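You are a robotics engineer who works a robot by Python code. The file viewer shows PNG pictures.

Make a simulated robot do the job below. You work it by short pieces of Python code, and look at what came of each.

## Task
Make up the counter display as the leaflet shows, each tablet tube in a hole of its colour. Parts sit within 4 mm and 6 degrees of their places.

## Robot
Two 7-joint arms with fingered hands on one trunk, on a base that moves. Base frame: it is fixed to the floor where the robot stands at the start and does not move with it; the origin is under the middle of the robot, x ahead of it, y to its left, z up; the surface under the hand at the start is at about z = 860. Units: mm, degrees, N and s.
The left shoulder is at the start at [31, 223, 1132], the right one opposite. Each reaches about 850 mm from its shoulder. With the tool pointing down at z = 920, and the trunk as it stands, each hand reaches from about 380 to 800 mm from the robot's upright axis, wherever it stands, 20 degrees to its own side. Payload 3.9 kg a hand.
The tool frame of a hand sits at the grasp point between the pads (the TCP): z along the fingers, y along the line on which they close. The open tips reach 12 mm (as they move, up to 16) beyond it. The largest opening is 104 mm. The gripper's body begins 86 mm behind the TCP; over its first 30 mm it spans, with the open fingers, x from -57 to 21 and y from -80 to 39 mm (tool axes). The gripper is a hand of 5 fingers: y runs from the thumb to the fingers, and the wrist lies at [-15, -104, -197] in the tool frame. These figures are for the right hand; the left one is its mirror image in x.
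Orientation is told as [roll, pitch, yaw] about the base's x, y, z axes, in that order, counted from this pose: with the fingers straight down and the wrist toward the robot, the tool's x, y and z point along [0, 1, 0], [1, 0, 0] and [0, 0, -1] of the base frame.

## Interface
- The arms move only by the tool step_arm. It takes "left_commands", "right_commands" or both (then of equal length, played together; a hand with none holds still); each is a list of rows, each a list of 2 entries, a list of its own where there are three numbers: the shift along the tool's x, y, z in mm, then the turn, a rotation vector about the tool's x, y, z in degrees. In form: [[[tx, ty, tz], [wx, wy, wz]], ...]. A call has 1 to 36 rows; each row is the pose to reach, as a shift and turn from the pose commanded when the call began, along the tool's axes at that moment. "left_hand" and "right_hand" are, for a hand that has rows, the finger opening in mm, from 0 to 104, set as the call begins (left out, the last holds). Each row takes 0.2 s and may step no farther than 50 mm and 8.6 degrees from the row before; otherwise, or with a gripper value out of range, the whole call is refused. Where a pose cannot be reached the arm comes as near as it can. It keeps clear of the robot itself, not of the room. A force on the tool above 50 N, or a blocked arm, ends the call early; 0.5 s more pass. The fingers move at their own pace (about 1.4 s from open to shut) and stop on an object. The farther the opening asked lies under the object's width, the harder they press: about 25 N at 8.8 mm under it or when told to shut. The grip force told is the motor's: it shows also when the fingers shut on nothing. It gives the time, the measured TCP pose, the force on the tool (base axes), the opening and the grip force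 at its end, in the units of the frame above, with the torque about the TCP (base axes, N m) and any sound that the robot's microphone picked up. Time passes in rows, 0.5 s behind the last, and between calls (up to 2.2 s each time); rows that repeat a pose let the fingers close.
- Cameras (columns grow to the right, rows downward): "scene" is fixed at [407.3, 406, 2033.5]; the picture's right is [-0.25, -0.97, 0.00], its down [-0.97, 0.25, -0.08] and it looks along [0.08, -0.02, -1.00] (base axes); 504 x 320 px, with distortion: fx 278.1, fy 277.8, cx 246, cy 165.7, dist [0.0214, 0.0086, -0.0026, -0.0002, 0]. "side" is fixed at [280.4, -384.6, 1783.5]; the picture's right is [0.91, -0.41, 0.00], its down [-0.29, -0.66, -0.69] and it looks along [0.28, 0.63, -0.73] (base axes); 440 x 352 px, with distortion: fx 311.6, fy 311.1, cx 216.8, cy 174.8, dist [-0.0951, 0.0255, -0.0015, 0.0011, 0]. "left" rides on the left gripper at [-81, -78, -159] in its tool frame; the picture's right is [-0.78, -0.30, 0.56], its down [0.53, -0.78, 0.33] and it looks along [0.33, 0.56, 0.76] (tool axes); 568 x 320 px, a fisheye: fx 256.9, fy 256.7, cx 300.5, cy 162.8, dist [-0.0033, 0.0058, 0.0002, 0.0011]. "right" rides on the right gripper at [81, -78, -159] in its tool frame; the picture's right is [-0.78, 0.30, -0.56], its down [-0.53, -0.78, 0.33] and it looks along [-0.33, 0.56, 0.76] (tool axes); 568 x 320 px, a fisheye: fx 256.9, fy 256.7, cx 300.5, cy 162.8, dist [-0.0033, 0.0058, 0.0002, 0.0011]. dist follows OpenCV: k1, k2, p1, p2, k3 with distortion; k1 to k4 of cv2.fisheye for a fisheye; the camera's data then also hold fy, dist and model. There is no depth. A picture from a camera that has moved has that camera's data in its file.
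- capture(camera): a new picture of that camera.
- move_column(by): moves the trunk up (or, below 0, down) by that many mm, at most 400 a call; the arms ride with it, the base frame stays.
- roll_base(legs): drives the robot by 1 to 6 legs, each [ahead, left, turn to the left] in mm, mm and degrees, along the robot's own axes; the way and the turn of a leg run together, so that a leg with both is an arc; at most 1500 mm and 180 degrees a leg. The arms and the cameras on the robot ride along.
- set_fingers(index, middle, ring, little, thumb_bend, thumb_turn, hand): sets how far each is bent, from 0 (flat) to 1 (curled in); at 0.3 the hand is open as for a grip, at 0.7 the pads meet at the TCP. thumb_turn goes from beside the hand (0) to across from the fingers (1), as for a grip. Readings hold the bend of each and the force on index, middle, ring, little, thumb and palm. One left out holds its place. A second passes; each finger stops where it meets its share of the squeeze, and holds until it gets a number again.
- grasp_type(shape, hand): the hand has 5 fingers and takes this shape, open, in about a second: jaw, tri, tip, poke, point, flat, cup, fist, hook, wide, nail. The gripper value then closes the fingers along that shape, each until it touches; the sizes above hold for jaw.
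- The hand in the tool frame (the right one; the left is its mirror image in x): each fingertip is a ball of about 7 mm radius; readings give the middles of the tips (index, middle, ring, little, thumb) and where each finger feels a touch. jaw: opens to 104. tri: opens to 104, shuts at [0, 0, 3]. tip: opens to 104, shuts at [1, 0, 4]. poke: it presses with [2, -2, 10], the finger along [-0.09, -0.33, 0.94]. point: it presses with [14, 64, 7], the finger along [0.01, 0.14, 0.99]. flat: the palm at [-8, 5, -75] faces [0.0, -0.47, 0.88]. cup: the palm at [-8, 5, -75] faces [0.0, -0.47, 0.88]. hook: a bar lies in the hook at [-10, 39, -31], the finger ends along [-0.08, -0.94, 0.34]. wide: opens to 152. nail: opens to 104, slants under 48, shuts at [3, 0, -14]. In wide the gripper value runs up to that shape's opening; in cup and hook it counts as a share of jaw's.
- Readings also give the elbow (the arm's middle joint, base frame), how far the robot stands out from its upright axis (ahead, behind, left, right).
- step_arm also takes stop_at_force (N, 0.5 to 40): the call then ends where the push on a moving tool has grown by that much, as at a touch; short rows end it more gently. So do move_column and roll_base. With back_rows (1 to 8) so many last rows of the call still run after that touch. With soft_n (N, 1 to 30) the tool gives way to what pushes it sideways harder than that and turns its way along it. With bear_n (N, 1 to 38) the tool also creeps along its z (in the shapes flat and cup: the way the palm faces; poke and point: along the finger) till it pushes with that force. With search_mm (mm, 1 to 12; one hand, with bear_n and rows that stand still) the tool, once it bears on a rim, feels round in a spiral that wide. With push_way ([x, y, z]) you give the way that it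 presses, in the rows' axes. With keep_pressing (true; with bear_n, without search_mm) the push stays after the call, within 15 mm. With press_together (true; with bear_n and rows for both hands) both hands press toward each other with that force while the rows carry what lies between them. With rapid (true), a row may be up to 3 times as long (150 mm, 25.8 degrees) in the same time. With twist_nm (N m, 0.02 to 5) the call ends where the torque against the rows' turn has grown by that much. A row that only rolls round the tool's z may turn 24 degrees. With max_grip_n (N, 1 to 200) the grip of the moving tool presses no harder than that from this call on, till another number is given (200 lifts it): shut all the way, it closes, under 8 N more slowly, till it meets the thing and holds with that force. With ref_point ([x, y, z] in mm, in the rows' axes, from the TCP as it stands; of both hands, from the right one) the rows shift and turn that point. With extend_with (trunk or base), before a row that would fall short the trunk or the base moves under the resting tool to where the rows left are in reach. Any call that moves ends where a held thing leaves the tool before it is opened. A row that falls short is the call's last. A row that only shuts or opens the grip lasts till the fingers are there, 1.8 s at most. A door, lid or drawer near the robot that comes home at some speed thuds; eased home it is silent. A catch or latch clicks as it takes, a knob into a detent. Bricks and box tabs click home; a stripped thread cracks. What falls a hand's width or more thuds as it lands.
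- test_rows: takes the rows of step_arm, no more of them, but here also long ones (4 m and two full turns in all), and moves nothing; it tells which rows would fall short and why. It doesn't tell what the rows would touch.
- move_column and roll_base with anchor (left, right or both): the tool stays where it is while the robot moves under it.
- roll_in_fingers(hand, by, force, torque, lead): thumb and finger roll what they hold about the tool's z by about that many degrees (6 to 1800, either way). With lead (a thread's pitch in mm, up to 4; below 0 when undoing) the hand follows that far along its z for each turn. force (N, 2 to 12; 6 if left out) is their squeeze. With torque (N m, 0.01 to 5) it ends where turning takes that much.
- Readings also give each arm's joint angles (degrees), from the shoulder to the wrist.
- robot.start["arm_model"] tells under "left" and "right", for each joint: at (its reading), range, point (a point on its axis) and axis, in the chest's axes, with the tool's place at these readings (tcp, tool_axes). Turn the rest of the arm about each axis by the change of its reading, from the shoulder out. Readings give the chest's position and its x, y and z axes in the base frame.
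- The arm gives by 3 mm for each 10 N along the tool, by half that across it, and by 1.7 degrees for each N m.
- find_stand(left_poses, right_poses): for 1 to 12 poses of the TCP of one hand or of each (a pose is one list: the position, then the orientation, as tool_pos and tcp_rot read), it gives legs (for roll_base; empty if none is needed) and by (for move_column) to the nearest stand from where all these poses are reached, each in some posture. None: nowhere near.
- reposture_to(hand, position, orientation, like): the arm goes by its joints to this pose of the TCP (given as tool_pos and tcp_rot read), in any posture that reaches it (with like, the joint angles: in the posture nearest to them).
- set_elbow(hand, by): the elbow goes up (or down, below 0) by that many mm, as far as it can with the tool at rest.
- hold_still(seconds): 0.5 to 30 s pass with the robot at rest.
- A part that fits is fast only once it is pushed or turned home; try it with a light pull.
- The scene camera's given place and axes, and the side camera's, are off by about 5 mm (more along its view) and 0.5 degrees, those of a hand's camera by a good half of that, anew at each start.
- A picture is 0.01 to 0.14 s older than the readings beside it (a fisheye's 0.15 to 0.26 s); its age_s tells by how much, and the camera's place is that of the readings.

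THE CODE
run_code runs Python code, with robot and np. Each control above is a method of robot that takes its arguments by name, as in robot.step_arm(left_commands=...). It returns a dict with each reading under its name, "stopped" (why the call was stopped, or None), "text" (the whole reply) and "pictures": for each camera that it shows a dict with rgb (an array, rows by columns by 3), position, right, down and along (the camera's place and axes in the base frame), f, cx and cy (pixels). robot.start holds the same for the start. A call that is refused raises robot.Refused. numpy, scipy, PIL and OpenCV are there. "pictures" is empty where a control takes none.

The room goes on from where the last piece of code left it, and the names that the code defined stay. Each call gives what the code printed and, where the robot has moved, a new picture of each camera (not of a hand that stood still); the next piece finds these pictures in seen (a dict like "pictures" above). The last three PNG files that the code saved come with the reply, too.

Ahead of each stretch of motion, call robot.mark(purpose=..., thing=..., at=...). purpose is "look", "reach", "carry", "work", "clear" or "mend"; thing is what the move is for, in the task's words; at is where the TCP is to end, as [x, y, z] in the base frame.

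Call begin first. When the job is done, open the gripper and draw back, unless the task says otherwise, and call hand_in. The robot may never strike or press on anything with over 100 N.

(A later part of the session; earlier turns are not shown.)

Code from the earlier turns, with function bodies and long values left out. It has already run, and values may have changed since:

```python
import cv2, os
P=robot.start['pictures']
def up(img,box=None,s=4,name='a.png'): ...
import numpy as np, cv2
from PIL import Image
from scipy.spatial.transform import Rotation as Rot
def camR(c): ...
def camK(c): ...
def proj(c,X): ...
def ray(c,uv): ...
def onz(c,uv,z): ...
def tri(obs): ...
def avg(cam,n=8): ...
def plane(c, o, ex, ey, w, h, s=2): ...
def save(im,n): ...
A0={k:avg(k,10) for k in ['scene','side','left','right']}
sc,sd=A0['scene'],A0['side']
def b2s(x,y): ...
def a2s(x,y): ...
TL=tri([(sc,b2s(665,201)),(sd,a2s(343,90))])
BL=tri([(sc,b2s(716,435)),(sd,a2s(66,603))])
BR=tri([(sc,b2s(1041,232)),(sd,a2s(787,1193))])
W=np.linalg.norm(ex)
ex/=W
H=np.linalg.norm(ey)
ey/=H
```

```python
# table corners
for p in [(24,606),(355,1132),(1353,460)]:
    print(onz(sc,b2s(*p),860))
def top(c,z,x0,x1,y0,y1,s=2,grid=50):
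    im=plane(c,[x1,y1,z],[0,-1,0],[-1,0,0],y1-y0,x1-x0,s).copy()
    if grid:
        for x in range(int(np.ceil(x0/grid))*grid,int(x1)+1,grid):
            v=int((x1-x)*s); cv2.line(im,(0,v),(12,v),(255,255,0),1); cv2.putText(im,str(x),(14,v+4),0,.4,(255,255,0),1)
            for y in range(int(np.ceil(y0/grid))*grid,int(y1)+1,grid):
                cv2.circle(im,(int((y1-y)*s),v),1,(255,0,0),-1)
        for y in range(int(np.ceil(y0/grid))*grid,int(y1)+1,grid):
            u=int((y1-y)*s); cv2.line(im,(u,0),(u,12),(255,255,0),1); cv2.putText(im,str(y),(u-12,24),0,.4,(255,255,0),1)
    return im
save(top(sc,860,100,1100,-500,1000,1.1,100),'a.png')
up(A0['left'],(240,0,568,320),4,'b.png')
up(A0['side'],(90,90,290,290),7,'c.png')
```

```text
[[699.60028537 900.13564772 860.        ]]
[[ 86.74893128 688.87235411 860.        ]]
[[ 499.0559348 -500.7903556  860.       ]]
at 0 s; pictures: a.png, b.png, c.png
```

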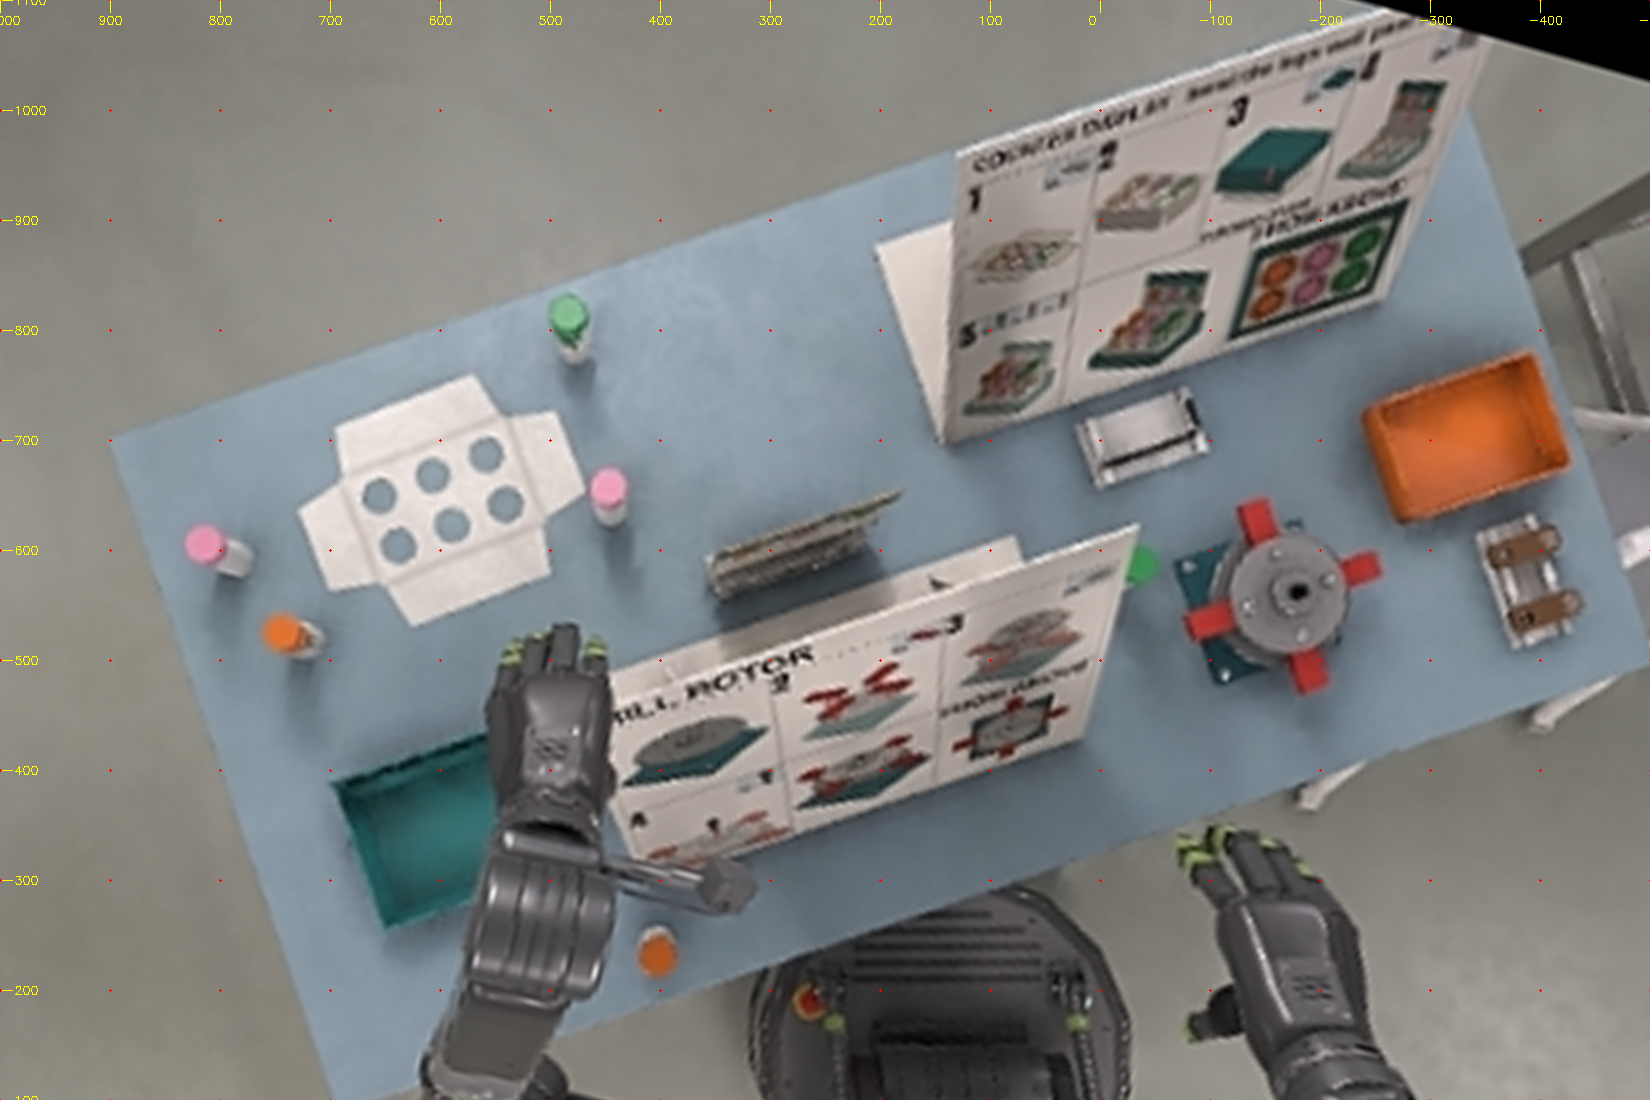

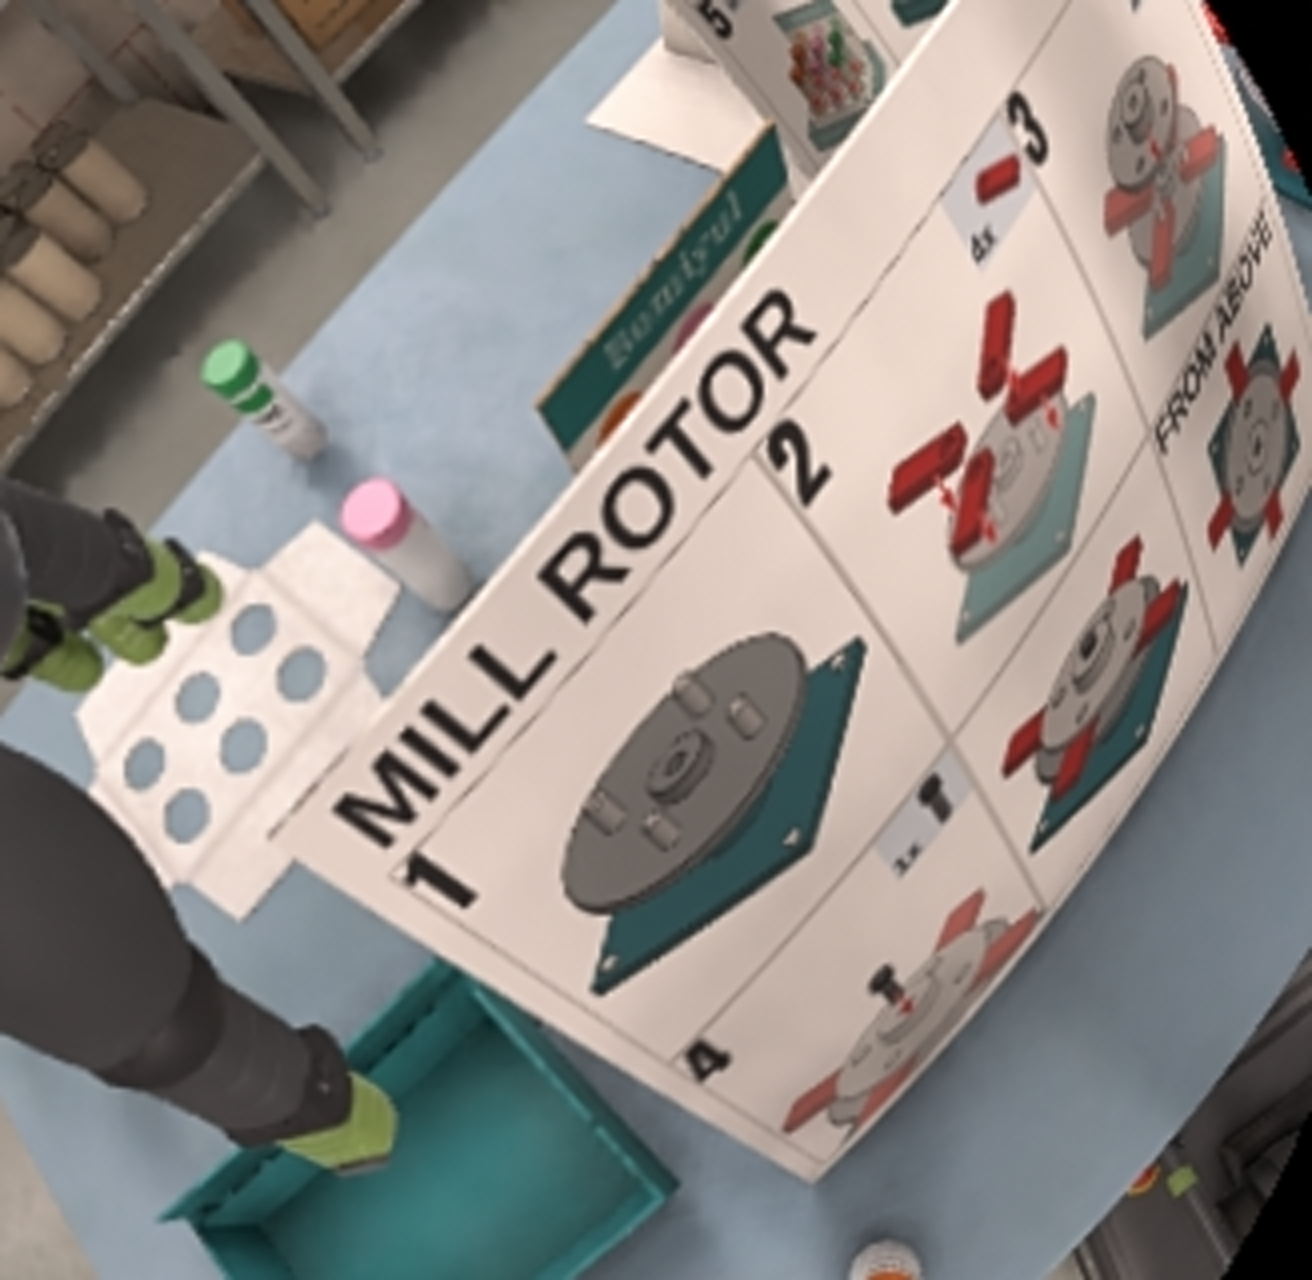

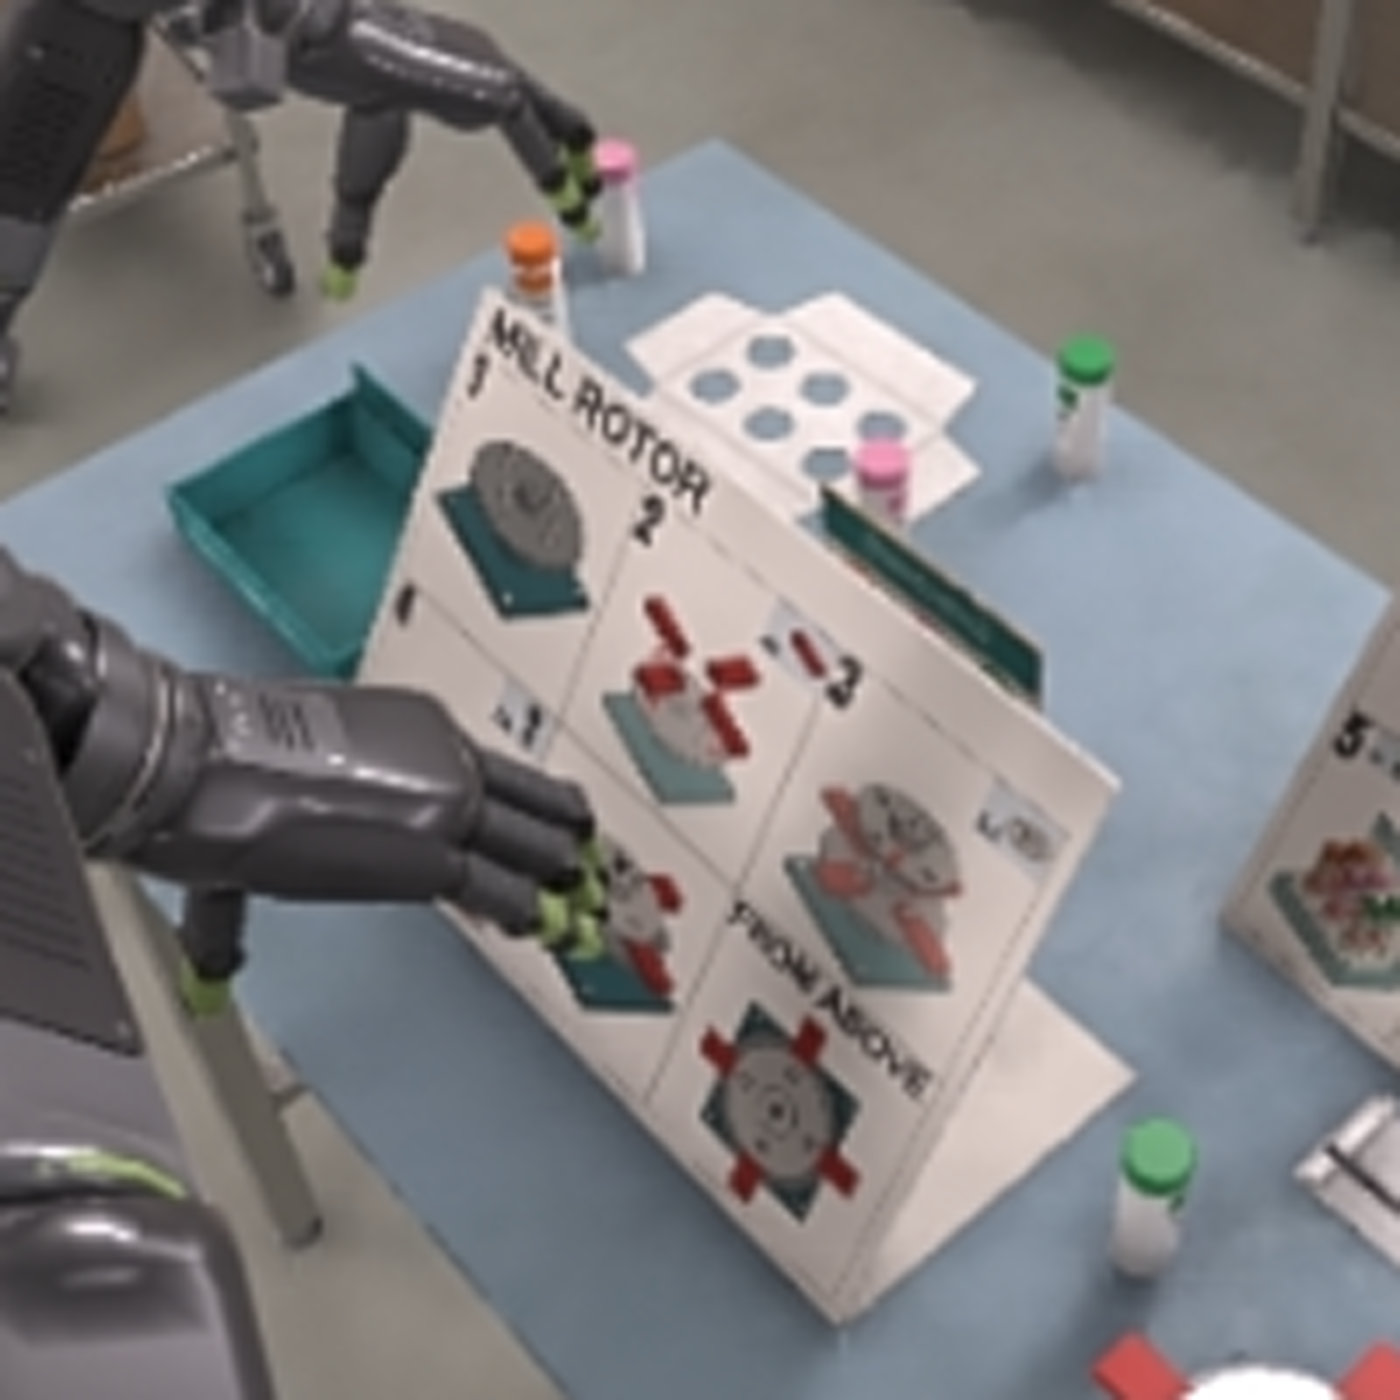

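```python
TA=np.radians(19.05); U=np.array([np.cos(TA),np.sin(TA),0]); V=np.array([-np.sin(TA),np.cos(TA),0]); Z=np.array([0,0,1.])
MT=np.array([U,V,Z])
def T(X): return np.array(X,float)@MT.T   # base->table
def B(X): return np.array(X,float)@MT     # table->base
def topT(c,z,u0,u1,v0,v1,s=2,grid=50):
    im=plane(c,B([u1,v1,z]),-V,-U,v1-v0,u1-u0,s).copy()
    if grid:
        for x in range(int(np.ceil(u0/grid))*grid,int(u1)+1,grid):
            v=int((u1-x)*s); cv2.putText(im,str(x),(2,v+4),0,.4,(255,255,0),1)
            for y in range(int(np.ceil(v0/grid))*grid,int(v1)+1,grid):
                cv2.circle(im,(int((v1-y)*s),v),1,(255,0,0),-1)
        for y in range(int(np.ceil(v0/grid))*grid,int(v1)+1,grid):
            u=int((v1-y)*s); cv2.putText(im,str(y),(u-12,12),0,.4,(255,255,0),1)
    return im
ims=[topT(A0[k],860,680,940,200,520,2.6,20) for k in ['scene','side','left']]
save(np.vstack([np.hstack(ims[:2]),np.hstack([ims[2],ims[2]*0])]),'a.png')
save(np.hstack([topT(A0[k],0,-700,2600,-1200,2400,.25,200) for k in ['scene','side']]),'b.png')
up(A0['side'],None,3.5,'c.png')
import json
print(json.dumps(robot.start['arm_model'],default=lambda o:o.tolist()))
```

```text
{"left": {"at": [75.55, 67.78, -18.29, 98.71, 73.64, -109.88, 15.83], "range": [[-66.0, 170.0], [-23.0, 147.0], [-147.0, 147.0], [2.0, 144.0], [-164.0, 164.0], [-115.0, 115.0], [-172.0, 172.0]], "point": [[39.6, 151.1, 0.9], [39.6, 220.6, 1.1], [75.5, 311.6, -8.0], [169.9, 521.5, -12.2], [222.9, 514.4, 70.9], [316.8, 461.1, 245.9], [353.0, 461.2, 204.5]], "axis": [[0.0002, -1.0, -0.0022], [0.2493, -0.0021, 0.9684], [-0.3661, -0.926, 0.0923], [0.773, -0.3579, -0.5238], [-0.4566, 0.2593, -0.851], [-0.2048, -0.9615, -0.1831], [-0.6589, -0.0028, 0.7522]], "slides": [false, false, false, false, false, false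, false], "tcp": [435.4, 446.8, 56.8], "tool_axes": [[-0.0004, 1.0, 0.0035], [0.9973, 0.0001, 0.0736], [0.0736, 0.0035, -0.9973]]}, "right": {"at": [151.75, 10.68, -88.88, 107.43, -69.26, 88.58, -83.25], "range": [[-66.0, 170.0], [-23.0, 147.0], [-147.0, 147.0], [2.0, 144.0], [-164.0, 164.0], [-115.0, 115.0], [-172.0, 172.0]], "point": [[39.6, -156.0, 0.3], [39.6, -225.5, 0.1], [85.3, -243.9, 85.2], [193.3, -267.2, 287.1], [195.6, -168.7, 295.7], [180.8, 35.5, 276.7], [217.0, 35.6, 235.3]], "axis": [[0.0002, -1.0, -0.0022], [0.881, 0.0012, -0.4731], [0.4649, -0.1871, 0.8654], [-0.8826, -0.0204, 0.4698], [-0.0722, 0.9931, -0.0926], [-0.7471, -0.1154, -0.6547], [0.6588, 0.0027, -0.7523]], "slides": [false, false, false, false, false, false, false], "tcp": [299.4, 51.1, 87.7], "tool_axes": [[-0.0002, 1.0, 0.0034], [0.9973, -0.0001, 0.0734], [0.0734, 0.0034, -0.9973]]}}
at 0 s; pictures: a.png, b.png, c.png
```

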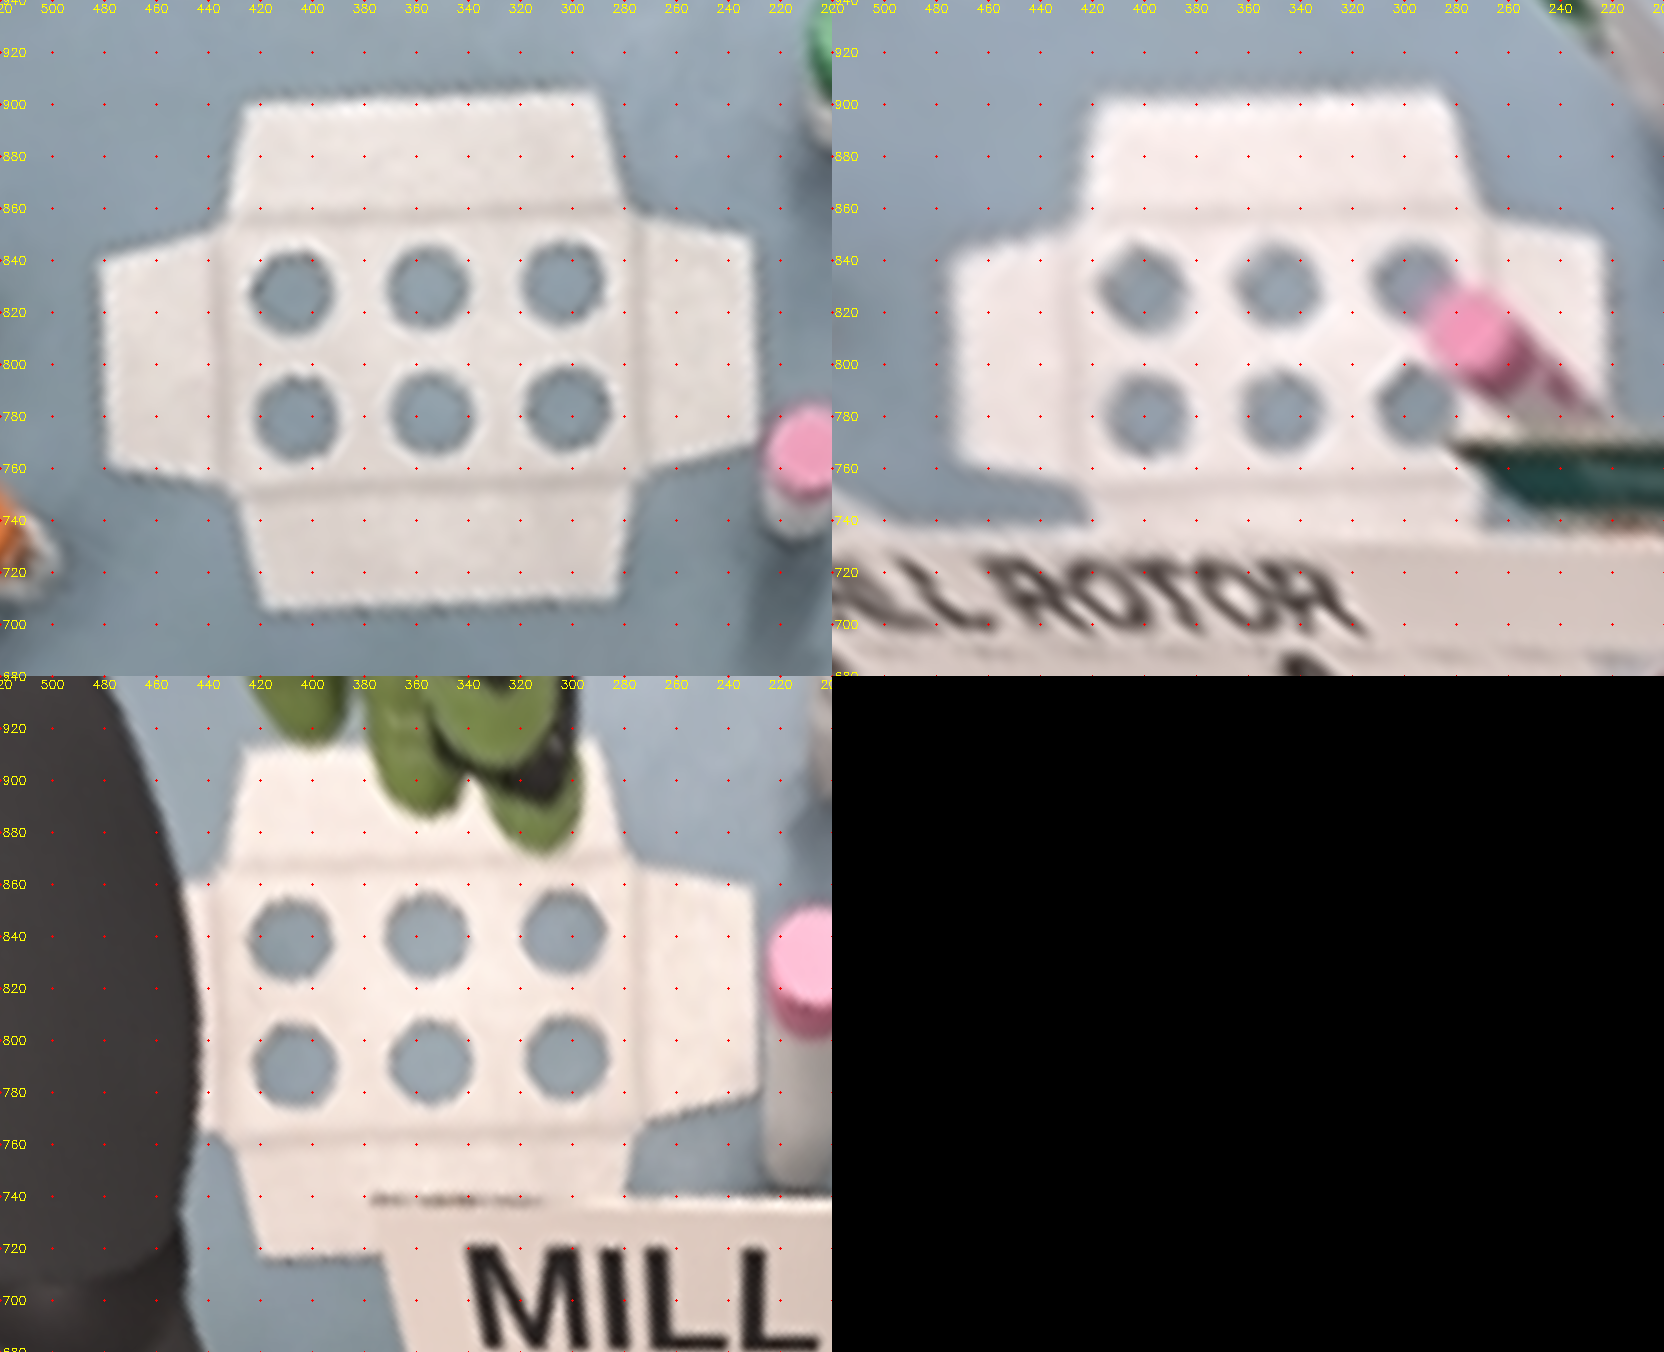

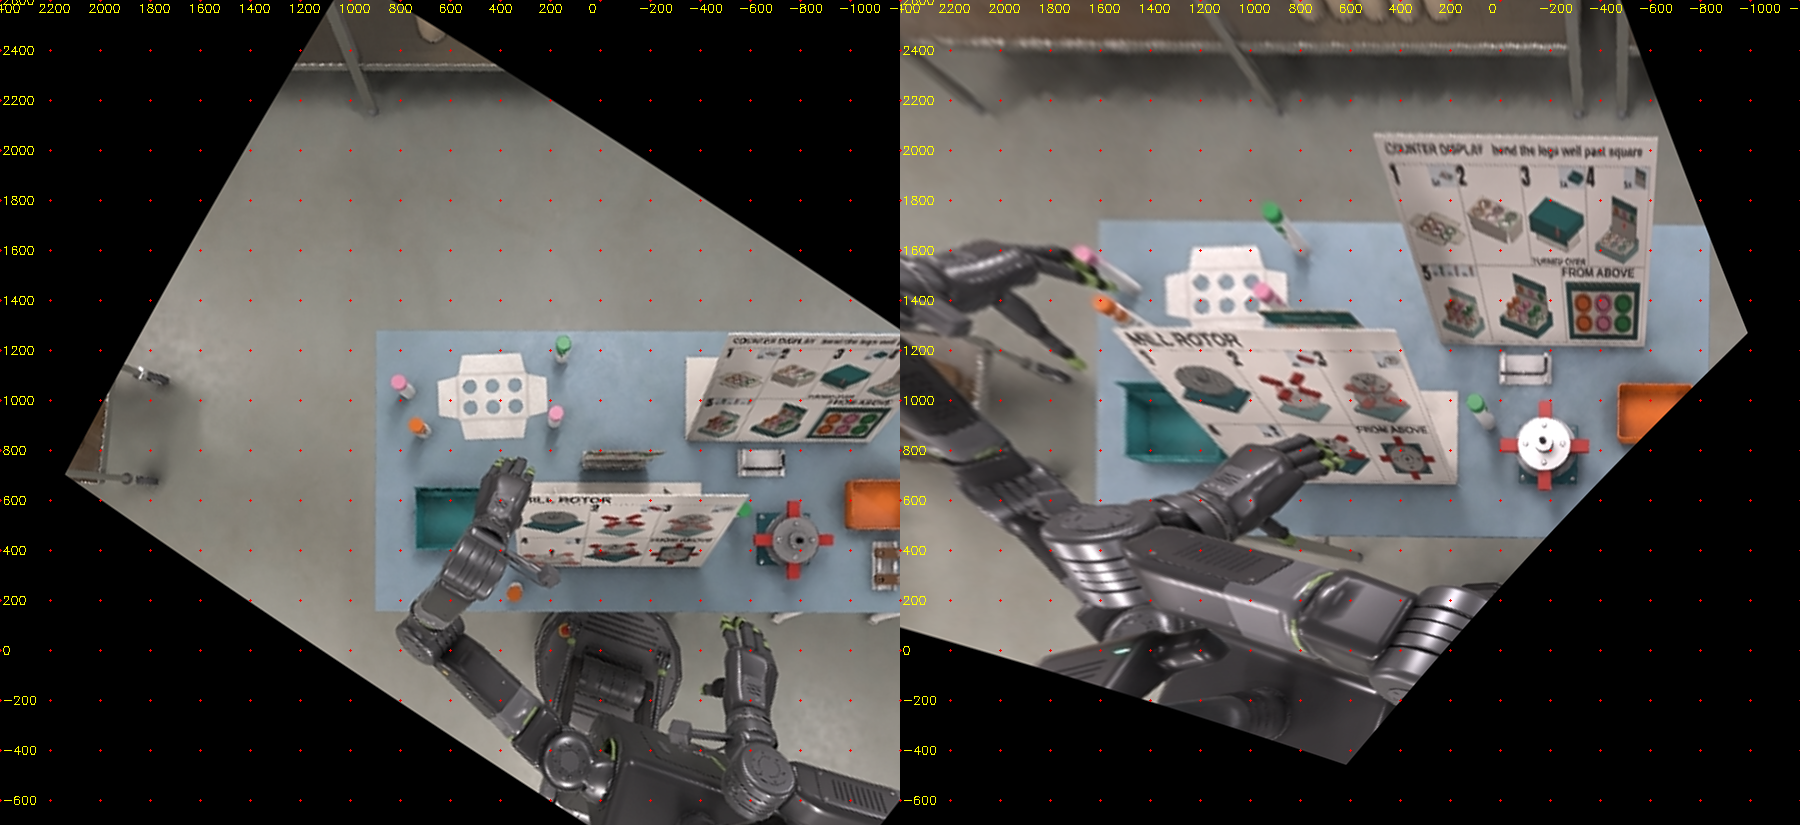

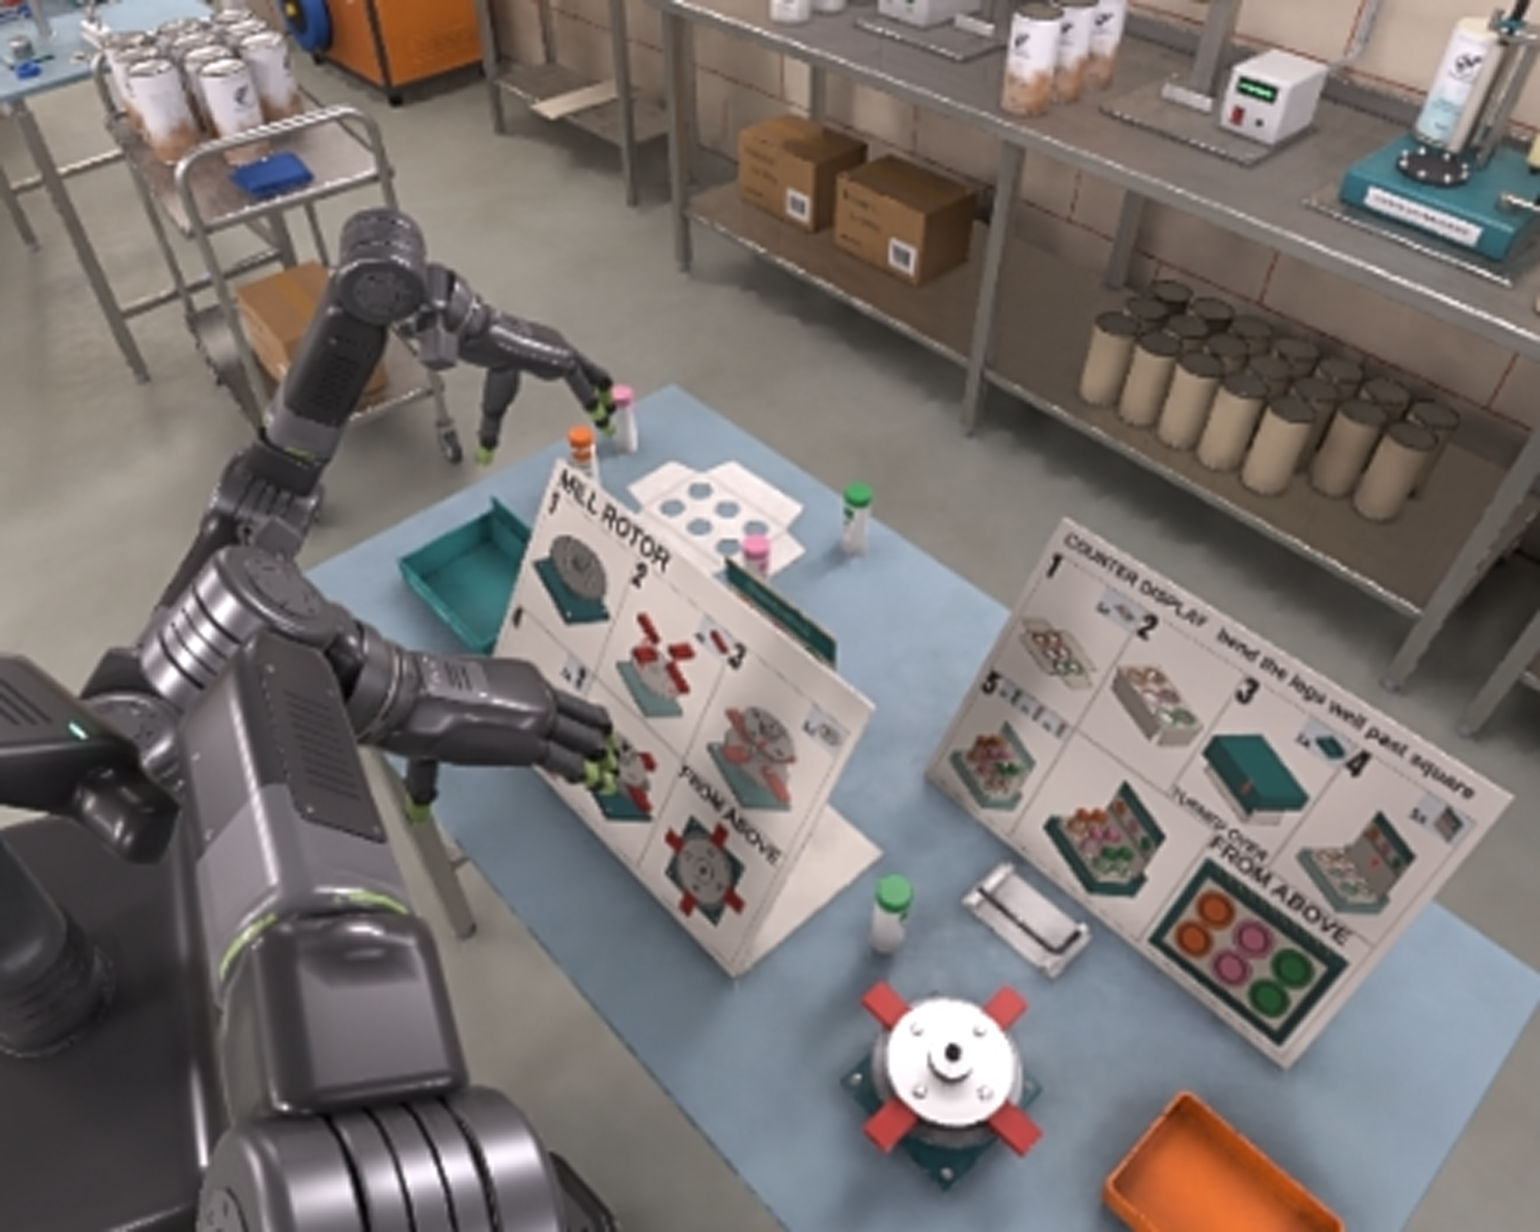

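```python
import time
from scipy.optimize import least_squares
AM=robot.start['arm_model']
R0=np.array([[0,1,0],[1,0,0],[0,0,-1.]]).T   # columns = tool axes
def rpy2R(r): return Rot.from_euler('xyz',r,degrees=True).as_matrix()@R0
def R2rpy(R): return Rot.from_matrix(R@R0.T).as_euler('xyz',degrees=True)
def rv(v): return Rot.from_rotvec(np.radians(v)).as_matrix()
def rod(a,t):
    K=np.array([[0,-a[2],a[1]],[a[2],0,-a[0]],[-a[1],a[0],0]]); return np.eye(3)+np.sin(t)*K+(1-np.cos(t))*K@K
ARM={}
for h in ['left','right']:
    m=AM[h]; ax=np.array(m['axis']);ax/=np.linalg.norm(ax,axis=1,keepdims=True)
    Rt=np.array(m['tool_axes']).T; u_,s_,v_=np.linalg.svd(Rt)
    ARM[h]=dict(at=np.array(m['at']),rg=np.array(m['range']),pt=np.array(m['point']),ax=ax,tcp=np.array(m['tcp']),R=u_@v_)
def fk(h,q,full=False):
    m=ARM[h];R=np.eye(3);t=np.zeros(3);pts=[];axs=[]
    for i in range(7):
        pts.append(R@m['pt'][i]+t);axs.append(R@m['ax'][i])
        Ri=rod(m['ax'][i],np.radians(q[i]-m['at'][i])); t=R@(m['pt'][i]-Ri@m['pt'][i])+t; R=R@Ri
    p=R@m['tcp']+t;Rt=R@m['R']
    return (p,Rt,np.array(pts),np.array(axs)) if full else (p,Rt)
def ik(h,p,R,q0,it=60,mid=0.0):
    m=ARM[h];q=np.array(q0,float);lo,hi=m['rg'][:,0]+2,m['rg'][:,1]-2
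    for k in range(it):
        pp,RR,pts,axs=fk(h,q,True)
        e=np.r_[(p-pp)/200,Rot.from_matrix(R@RR.T).as_rotvec()]
        if np.linalg.norm(e)<2e-4 and (mid==0 or k>20): break
        J=np.vstack([np.cross(axs,pp-pts).T/200,axs.T])
        w=np.ones(7)
        for _ in range(3):
            Jw=J*w; Ji=(Jw.T@np.linalg.inv(Jw@Jw.T+1e-4*np.eye(6)))*w[:,None]
            dq=Ji@e
            if mid and k<it-10:
                x=(q-(lo+hi)/2)/((hi-lo)/2); dq=dq+(np.eye(7)-Ji@J)@(-mid*x**3*w)
            n=np.abs(dq).max(); dq=dq*min(1,.3/max(n,1e-9)); qn=q+np.degrees(dq)
            bad=((qn<lo)&(dq<0))|((qn>hi)&(dq>0))
            if not (bad&(w>0)).any(): break
            w[bad]=0
        q=np.clip(qn,lo,hi)
    pp,RR=fk(h,q)
    return q,np.linalg.norm(p-pp),np.degrees(Rot.from_matrix(R@RR.T).magnitude())
S=robot.start
Cp=np.array(S['chest position']);Cr=np.array(S['chest axes']).T
for h in ARM:
    p,R,pts,axs=fk(h,S[h+'_joint angles'],True); print(h,Cr@p+Cp,R2rpy(Cr@R),(pts-p)@R,(axs@R)[-1])
def c2s(x,y): return ((x+.5)/7-.5+90,(y+.5)/7-.5+90)
def l2s(x,y): return ((x+.5)/4-.5+240,(y+.5)/4-.5)
lf=A0['left']
for n,o in dict(pink1=[(sc,b2s(123,672)),(sd,c2s(615,153))],orange1=[(sc,b2s(207,730)),(sd,c2s(531,237))],green1=[(sc,b2s(381,408)),(sd,c2s(1086,353)),(lf,l2s(226,362))],pink2=[(sc,b2s(451,539)),(sd,c2s(883,455)),(lf,l2s(373,507))],green2=[(sc,b2s(904,492)),(sd,c2s(1160,1148))],
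   corner=[(sc,b2s(24,606)),(sd,c2s(718,138))], millTR=[(sc,b2s(893,460)),(sd,c2s(1120,783))],millTL=[(sd,c2s(487,290)),(lf,l2s(268,836))],
   hdrL=[(sd,c2s(822,487)),(lf,l2s(537,408))],hdrR=[(sc,b2s(692,484)),(sd,c2s(1041,655)),(lf,l2s(772,120))],trayBL=[(sc,b2s(279,846)),(sd,c2s(356,366)),(lf,l2s(160,1218))],trayFL=[(sc,b2s(354,958)),(sd,c2s(167,490))]).items():
    X,r=tri(o);print(n,T(X).round(1),r)
```

```text
left [ 429.43288672  450.06067314 1158.19755849] [0.12061535 0.06038968 0.04135766] [[-295.83962461 -398.96676225   25.435558  ]
 [-226.33944027 -398.90060389   25.53555446]
 [-135.40379622 -363.72592252   37.6215146 ]
 [  74.40796771 -269.79813121   49.60499218]
 [  67.62523438 -210.84044231  -29.40769951]
 [  15.00509472 -104.35900228 -197.26455469]
 [  14.94681179  -71.30415949 -153.31249022]] [ 7.58463953e-05 -6.01763356e-01 -7.98674438e-01]
right [ 296.54734707   53.97523173 1200.26141629] [ 0.05753262  0.01219126 -0.01718217] [[-207.23433902 -265.86035518   67.47328555]
 [-276.73462263 -265.85554318   67.44973812]
 [-294.89217248 -213.97694587  -14.0853741 ]
 [-317.61686581  -91.31308618 -207.4959887 ]
 [-219.09628947  -88.33518739 -215.64019875]
 [ -14.93677649 -104.40626073 -197.24743215]
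 [ -14.98379468  -71.34271328 -153.301902  ]] [2.76313256e-05 6.01809845e-01 7.98639411e-01]
pink1 [819.1 547.5 944.5] [4.2, 4.2]
orange1 [724.4 509.6 946. ] [2.9, 2.9]
green1 [900.  193.8 949.1] [3.2, 3.6, 4.3]
pink2 [751.3 209.2 949.6] [2.7, 2.9, 4.4]
green2 [ 541.8 -191.6  944.3] [1.1, 1.1]
corner [963.4 623.6 849.3] [4.8, 4.8]
millTR [ 565.  -128.4 1118.9] [0.6, 0.6]
millTL [ 574.   298.  1114.4] [5.3, 5.3]
hdrL [ 661.3  152.2 1024.4] [4.3, 4.3]
hdrR [ 656.7   -2.2 1026.7] [4.4, 3.7, 6.3]
trayBL [595.4 519.7 915.7] [4.8, 5.0, 7.6]
trayFL [457.2 521.8 892.1] [1.3, 1.3]
at 0 s; pictures: none, as the robot has not moved
```

```python
def Rz(a): return rv([0,0,a])
def Ry(a): return rv([0,a,0])
def Rx(a): return rv([a,0,0])
def HR(head,pitch=0,roll=0):   # tool orientation in table frame
    return Rz(head)@Ry(pitch)@Rx(roll)@R0
def chest_at(u,v,head,dz=0):   # table frame
    return np.array([u,v,0])+Rz(head)@np.array([-9,3,1135+dz]), Rz(head)@Cr
QN={'left':np.array([60,50,-50,90,60,-70,15.]),'right':None}
print(S['left_joint angles'],S['right_joint angles'])
# mirror test
p,R=fk('left',QN['left']); Mi=np.diag([1,-1,1.]); Mx=np.diag([-1,1,1.])
for sg in [[1,1,1,1,1,1,1],[1,1,1,1,-1,-1,-1],[1,1,-1,1,-1,1,-1],[1,1,1,1,1,-1,-1],[1,1,1,1,-1,1,-1],[1,1,1,1,1,-1,1],[1,1,1,1,-1,-1,1]]:
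    p2,R2=fk('right',QN['left']*sg); print(sg,np.linalg.norm(Mi@p2-p).round(),np.abs(Mi@R2@Mx-R).max().round(2))
```

```text
[75.5, 67.8, -18.3, 98.7, 73.6, -109.9, 15.8] [151.7, 10.7, -88.9, 107.4, -69.3, 88.6, -83.3]
[1, 1, 1, 1, 1, 1, 1] 4.0 0.0
[1, 1, 1, 1, -1, -1, -1] 190.0 1.49
[1, 1, -1, 1, -1, 1, -1] 812.0 1.35
[1, 1, 1, 1, 1, -1, -1] 416.0 1.77
[1, 1, 1, 1, -1, 1, -1] 390.0 1.64
[1, 1, 1, 1, 1, -1, 1] 417.0 1.71
[1, 1, 1, 1, -1, -1, 1] 173.0 1.7
at 0 s; pictures: none, as the robot has not moved
```

```python
TIP={'right':np.array([16,104,-20.]),'left':np.array([-16,104,-20.])}
def tcp_from_tip(h,tip,R,off=None): return np.array(tip,float)-R@(TIP[h] if off is None else off)
def solve(h,p,R,stand,q0=None,mid=0.15):
    cp,cr=chest_at(*stand)
    q,e,er=ik(h,cr.T@(p-cp),cr.T@R,QN['left'] if q0 is None else q0,it=50,mid=mid)
    _,_,pts,_=fk(h,q,True)
    m=np.minimum(q-ARM[h]['rg'][:,0],ARM[h]['rg'][:,1]-q).min()
    return q,e,er,m,pts@cr.T+cp
def poses():
    L=[]
    L+=[('right','hold0',[806,328,869],HR(215,35)),('right','hold1',[937,564,869],HR(260,38))]
    L+=[('left','S2a',[966,475,845],HR(180,-13)),('left','S2b',[950,530,890],HR(180,0)),('left','L1a',[1024,570,845],HR(175,-13)),('left','L1b',[969,570,890],HR(175,-5))]
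    L+=[('left','hold2',[925,564,869],HR(185,38)),('right','L2a',[850,634,845],HR(270,-13)),('right','L2b',[905,620,890],HR(270,0)),('right','S1a',[937,705,845],HR(270,-13)),('right','S1b',[937,650,890],HR(270,-5))]
    return L
for stand in [(1300,800,210,60),(1270,830,215,60),(1290,760,205,100),(1250,860,220,100)]:
    print(stand)
    for h,n,tip,R in poses():
        q,e,er,m,pts=solve(h,tcp_from_tip(h,tip,R),R,stand)
        print('  ',h,n,q.round(),round(e,1),round(er,1),round(m),'elbow',pts[3].round(),'wrist',pts[5].round())
```

```text
(1300, 800, 210, 60)
   right hold0 [ 85. -17. -78.  21.  70. -82.  42.] 52.5 10.1 6 elbow [ 957.  725. 1150.] wrist [ 825.  453. 1130.]
   right hold1 [ 83.  23. -86. 100.  80. -92.  27.] 0.0 0.0 23 elbow [ 845.  918. 1133.] wrist [ 916.  624. 1137.]
   left S2a [ 16.  61. -50. 127.  14. -40.  42.] 0.0 0.0 17 elbow [1483.  327. 1024.] wrist [1209.  444.  971.]
   left S2b [ 41.  52. -61. 136.  32. -73.  44.] 0.0 0.0 8 elbow [1390.  309. 1025.] wrist [1158.  499. 1067.]
   left L1a [  6.  60. -55. 138.  -4. -46.  48.] 0.0 0.0 6 elbow [1508.  345. 1014.] wrist [1263.  518.  971.]
   left L1b [ 32.  52. -60. 140.  23. -68.  42.] 0.0 0.0 4 elbow [1415.  323. 1006.] wrist [1188.  520. 1048.]
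   left hold2 [ 81.  28. -84. 106.  80. -93.  53.] 0.0 0.0 22 elbow [1201.  328. 1127.] wrist [ 983.  538. 1137.]
   right L2a [ 31.  55. -49. 104.  83. -38. -36.] 0.0 0.0 40 elbow [ 943. 1149. 1019.] wrist [819. 877. 971.]
   right L2b [ 45.  55. -56. 121.  66. -59.  -4.] 0.0 0.0 23 elbow [ 910. 1129. 1047.] wrist [ 874.  828. 1067.]
   right S1a [ 21.  72. -55. 122.  74. -22. -26.] 0.0 0.0 22 elbow [ 971. 1221. 1085.] wrist [906. 948. 971.]
   right S1b [ 35.  62. -54. 128.  62. -48.  -4.] 0.0 0.0 16 elbow [ 938. 1174. 1056.] wrist [ 906.  873. 1048.]
(1270, 830, 215, 60)
   right hold0 [ 85. -17. -77.  21.  70. -83.  46.] 49.4 9.3 6 elbow [ 932.  728. 1149.] wrist [ 820.  446. 1130.]
   right hold1 [ 83.  22. -86. 103.  80. -92.  35.] 0.0 0.0 23 elbow [ 807.  907. 1132.] wrist [ 916.  624. 1137.]
   left S2a [ 17.  63. -49. 124.  24. -34.  33.] 0.0 0.0 20 elbow [1495.  368. 1036.] wrist [1209.  444.  971.]
   left S2b [ 40.  55. -59. 135.  37. -68.  37.] 0.0 0.0 9 elbow [1417.  345. 1036.] wrist [1158.  499. 1067.]
   left L1a [  6.  65. -53. 137.   4. -37.  43.] 0.0 0.0 7 elbow [1525.  382. 1040.] wrist [1263.  518.  971.]
   left L1b [ 31.  56. -58. 139.  29. -61.  35.] 0.0 0.0 5 elbow [1443.  357. 1023.] wrist [1188.  520. 1048.]
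   left hold2 [ 81.  29. -85. 108.  80. -93.  48.] 0.0 0.0 22 elbow [1218.  348. 1128.] wrist [ 983.  538. 1137.]
   right L2a [ 30.  59. -53. 111.  70. -32. -19.] 0.0 0.0 33 elbow [ 888. 1166. 1032.] wrist [819. 877. 971.]
   right L2b [ 44.  55. -57. 126.  57. -59.   7.] 0.0 0.0 18 elbow [ 858. 1130. 1045.] wrist [ 874.  828. 1067.]
   right S1a [ 15.  73. -55. 129.  45. -20.   4.] 0.0 0.0 15 elbow [ 914. 1229. 1085.] wrist [906. 948. 971.]
   right S1b [ 33.  62. -55. 134.  50. -50.  10.] 0.0 0.0 10 elbow [ 882. 1175. 1052.] wrist [ 906.  873. 1048.]
(1290, 760, 205, 100)
   right hold0 [ 82. -18. -80.  23.  69. -80.  42.] 59.0 10.9 5 elbow [ 950.  712. 1170.] wrist [ 812.  445. 1135.]
   right hold1 [ 77.  23. -87. 103.  74. -91.  25.] 0.0 0.0 24 elbow [ 854.  920. 1143.] wrist [ 916.  624. 1137.]
   left S2a [  4.  59. -50. 127.  -6. -41.  55.] 0.0 0.0 17 elbow [1460.  293. 1049.] wrist [1209.  444.  971.]
   left S2b [ 29.  51. -61. 138.  17. -74.  50.] 0.0 0.0 6 elbow [1368.  283. 1035.] wrist [1158.  499. 1067.]
   left L1a [ -4.  55. -58. 135. -23. -47.  58.] 0.0 0.0 9 elbow [1482.  317. 1032.] wrist [1263.  518.  971.]
   left L1b [ 21.  50. -63. 141.   6. -69.  48.] 0.0 0.0 3 elbow [1392.  297. 1020.] wrist [1188.  520. 1048.]
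   left hold2 [ 74.  29. -85. 112.  73. -93.  61.] 0.0 0.0 22 elbow [1166.  297. 1133.] wrist [ 983.  538. 1137.]
   right L2a [ 28.  51. -49.  98.  88. -39. -49.] 0.0 0.0 46 elbow [ 973. 1129. 1039.] wrist [819. 877. 971.]
   right L2b [ 40.  54. -57. 118.  65. -55. -12.] 0.0 0.0 26 elbow [ 943. 1124. 1071.] wrist [ 874.  828. 1067.]
   right S1a [ 17.  69. -55. 115.  89. -22. -48.] 0.0 0.0 29 elbow [1004. 1202. 1104.] wrist [906. 948. 971.]
   right S1b [ 30.  62. -55. 125.  64. -44. -14.] 0.0 0.0 19 elbow [ 972. 1167. 1085.] wrist [ 906.  873. 1048.]
(1250, 860, 220, 100)
   right hold0 [ 81. -15. -77.  21.  67. -78.  49.] 44.8 8.6 8 elbow [ 919.  734. 1169.] wrist [ 828.  448. 1131.]
   right hold1 [ 77.  22. -86. 101.  74. -91.  38.] 0.0 0.0 24 elbow [ 789.  899. 1140.] wrist [ 916.  624. 1137.]
   left S2a [ 20.  59. -52. 113.  35. -26.  16.] 0.0 0.0 31 elbow [1498.  421. 1059.] wrist [1209.  444.  971.]
   left S2b [ 36.  54. -58. 127.  39. -59.  26.] 0.0 0.0 17 elbow [1444.  398. 1062.] wrist [1158.  499. 1067.]
   left L1a [  7.  63. -53. 126.  13. -27.  30.] 0.0 0.0 18 elbow [1538.  439. 1070.] wrist [1263.  518.  971.]
   left L1b [ 28.  56. -57. 131.  32. -52.  24.] 0.0 0.0 13 elbow [1471.  411. 1057.] wrist [1188.  520. 1048.]
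   left hold2 [ 75.  28. -84. 104.  74. -92.  40.] 0.0 0.0 23 elbow [1242.  382. 1139.] wrist [ 983.  538. 1137.]
   right L2a [ 26.  58. -56. 110.  56. -25.  -7.] 0.0 0.0 34 elbow [ 851. 1165. 1060.] wrist [819. 877. 971.]
   right L2b [ 37.  54. -59. 126.  46. -57.  14.] 0.0 0.0 18 elbow [ 828. 1128. 1064.] wrist [ 874.  828. 1067.]
   right S1a [  7.  67. -54. 126.  21. -21.  21.] 0.0 0.0 18 elbow [ 880. 1225. 1091.] wrist [906. 948. 971.]
   right S1b [ 26.  59. -57. 133.  36. -48.  19.] 0.0 0.0 11 elbow [ 849. 1170. 1068.] wrist [ 906.  873. 1048.]
at 0 s; pictures: none, as the robot has not moved
```

```python
def poses():
    L=[('left','hold0',[806,328,869],HR(190,33)),('left','hold1',[925,564,869],HR(185,38))]
    L+=[('right','L2a',[850,634,845],HR(270,-13)),('right','L2b',[905,620,890],HR(270,0)),('right','S1a',[937,705,845],HR(260,-13)),('right','S1b',[937,650,890],HR(260,-5))]
    L+=[('right','hold2',[937,564,869],HR(260,38))]
    L+=[('left','S2a',[966,475,845],HR(180,-13)),('left','S2b',[950,530,890],HR(180,0)),('left','L1a',[1024,570,845],HR(180,-13)),('left','L1b',[969,570,890],HR(180,-5))]
    return L
res=[]
for u in [1260,1300,1340,1380]:
  for v in [720,780,840,900]:
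    for hd in [200,210,220]:
        stand=(u,v,hd,70); worst=99
        for h,n,tip,R in poses():
            q,e,er,m,pts=solve(h,tcp_from_tip(h,tip,R),R,stand)
            worst=min(worst,m-e-er, q[3]-25)
            if worst<0:break
        res.append((round(worst,1),stand))
res.sort(reverse=True);print(res[:10])
stand=res[0][1]
for h,n,tip,R in poses():
    q,e,er,m,pts=solve(h,tcp_from_tip(h,tip,R),R,stand)
    print('  ',h,n,q.round(),round(e,1),round(er,1),round(m),'elbow',pts[3].round(),'wrist',pts[5].round())
```

```text
[(np.float64(10.1), (1380, 720, 200, 70)), (np.float64(9.7), (1380, 780, 200, 70)), (np.float64(9.5), (1340, 780, 210, 70)), (np.float64(9.4), (1340, 720, 210, 70)), (np.float64(8.5), (1380, 720, 210, 70)), (np.float64(6.3), (1340, 720, 220, 70)), (np.float64(6.2), (1260, 900, 210, 70)), (np.float64(5.9), (1300, 840, 210, 70)), (np.float64(5.5), (1340, 840, 200, 70)), (np.float64(5.2), (1300, 900, 200, 70))]
   left hold0 [ 77.  24. -67.  56.  67. -90.  18.] 0.0 0.0 25 elbow [1190.  288. 1120.] wrist [ 888.  311. 1131.]
   left hold1 [ 80.  21. -83.  96.  78. -93.  59.] 0.0 0.0 22 elbow [1175.  304. 1126.] wrist [ 983.  538. 1137.]
   right L2a [ 38.  42. -41.  78.  95. -58. -64.] 0.0 0.0 57 elbow [1058. 1061. 1001.] wrist [819. 877. 971.]
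   right L2b [ 50.  50. -54. 101.  82. -62. -33.] 0.0 0.0 43 elbow [1035. 1085. 1054.] wrist [ 874.  828. 1067.]
   right S1a [ 20.  66. -45. 108.  95. -32. -49.] 0.0 0.0 36 elbow [1125. 1177. 1067.] wrist [949. 950. 971.]
   right S1b [ 37.  61. -51. 116.  74. -48. -18.] 0.0 0.0 28 elbow [1082. 1145. 1065.] wrist [ 945.  875. 1048.]
   right hold2 [ 81.  24. -84.  91.  78. -92.   6.] 0.0 0.0 23 elbow [ 954.  924. 1135.] wrist [ 916.  624. 1137.]
   left S2a [ 17.  48. -53. 126.   1. -55.  52.] 0.0 0.0 18 elbow [1448.  258.  981.] wrist [1209.  444.  971.]
   left S2b [ 44.  40. -66. 130.  23. -83.  56.] 0.0 0.0 14 elbow [1329.  256. 1005.] wrist [1158.  499. 1067.]
   left L1a [  9.  38. -62. 134. -18. -68.  55.] 0.0 0.0 10 elbow [1464.  312.  936.] wrist [1267.  539.  971.]
   left L1b [ 34.  34. -66. 134.   8. -86.  56.] 0.0 0.0 10 elbow [1344.  292.  963.] wrist [1192.  539. 1048.]
at 0 s; pictures: none, as the robot has not moved
```

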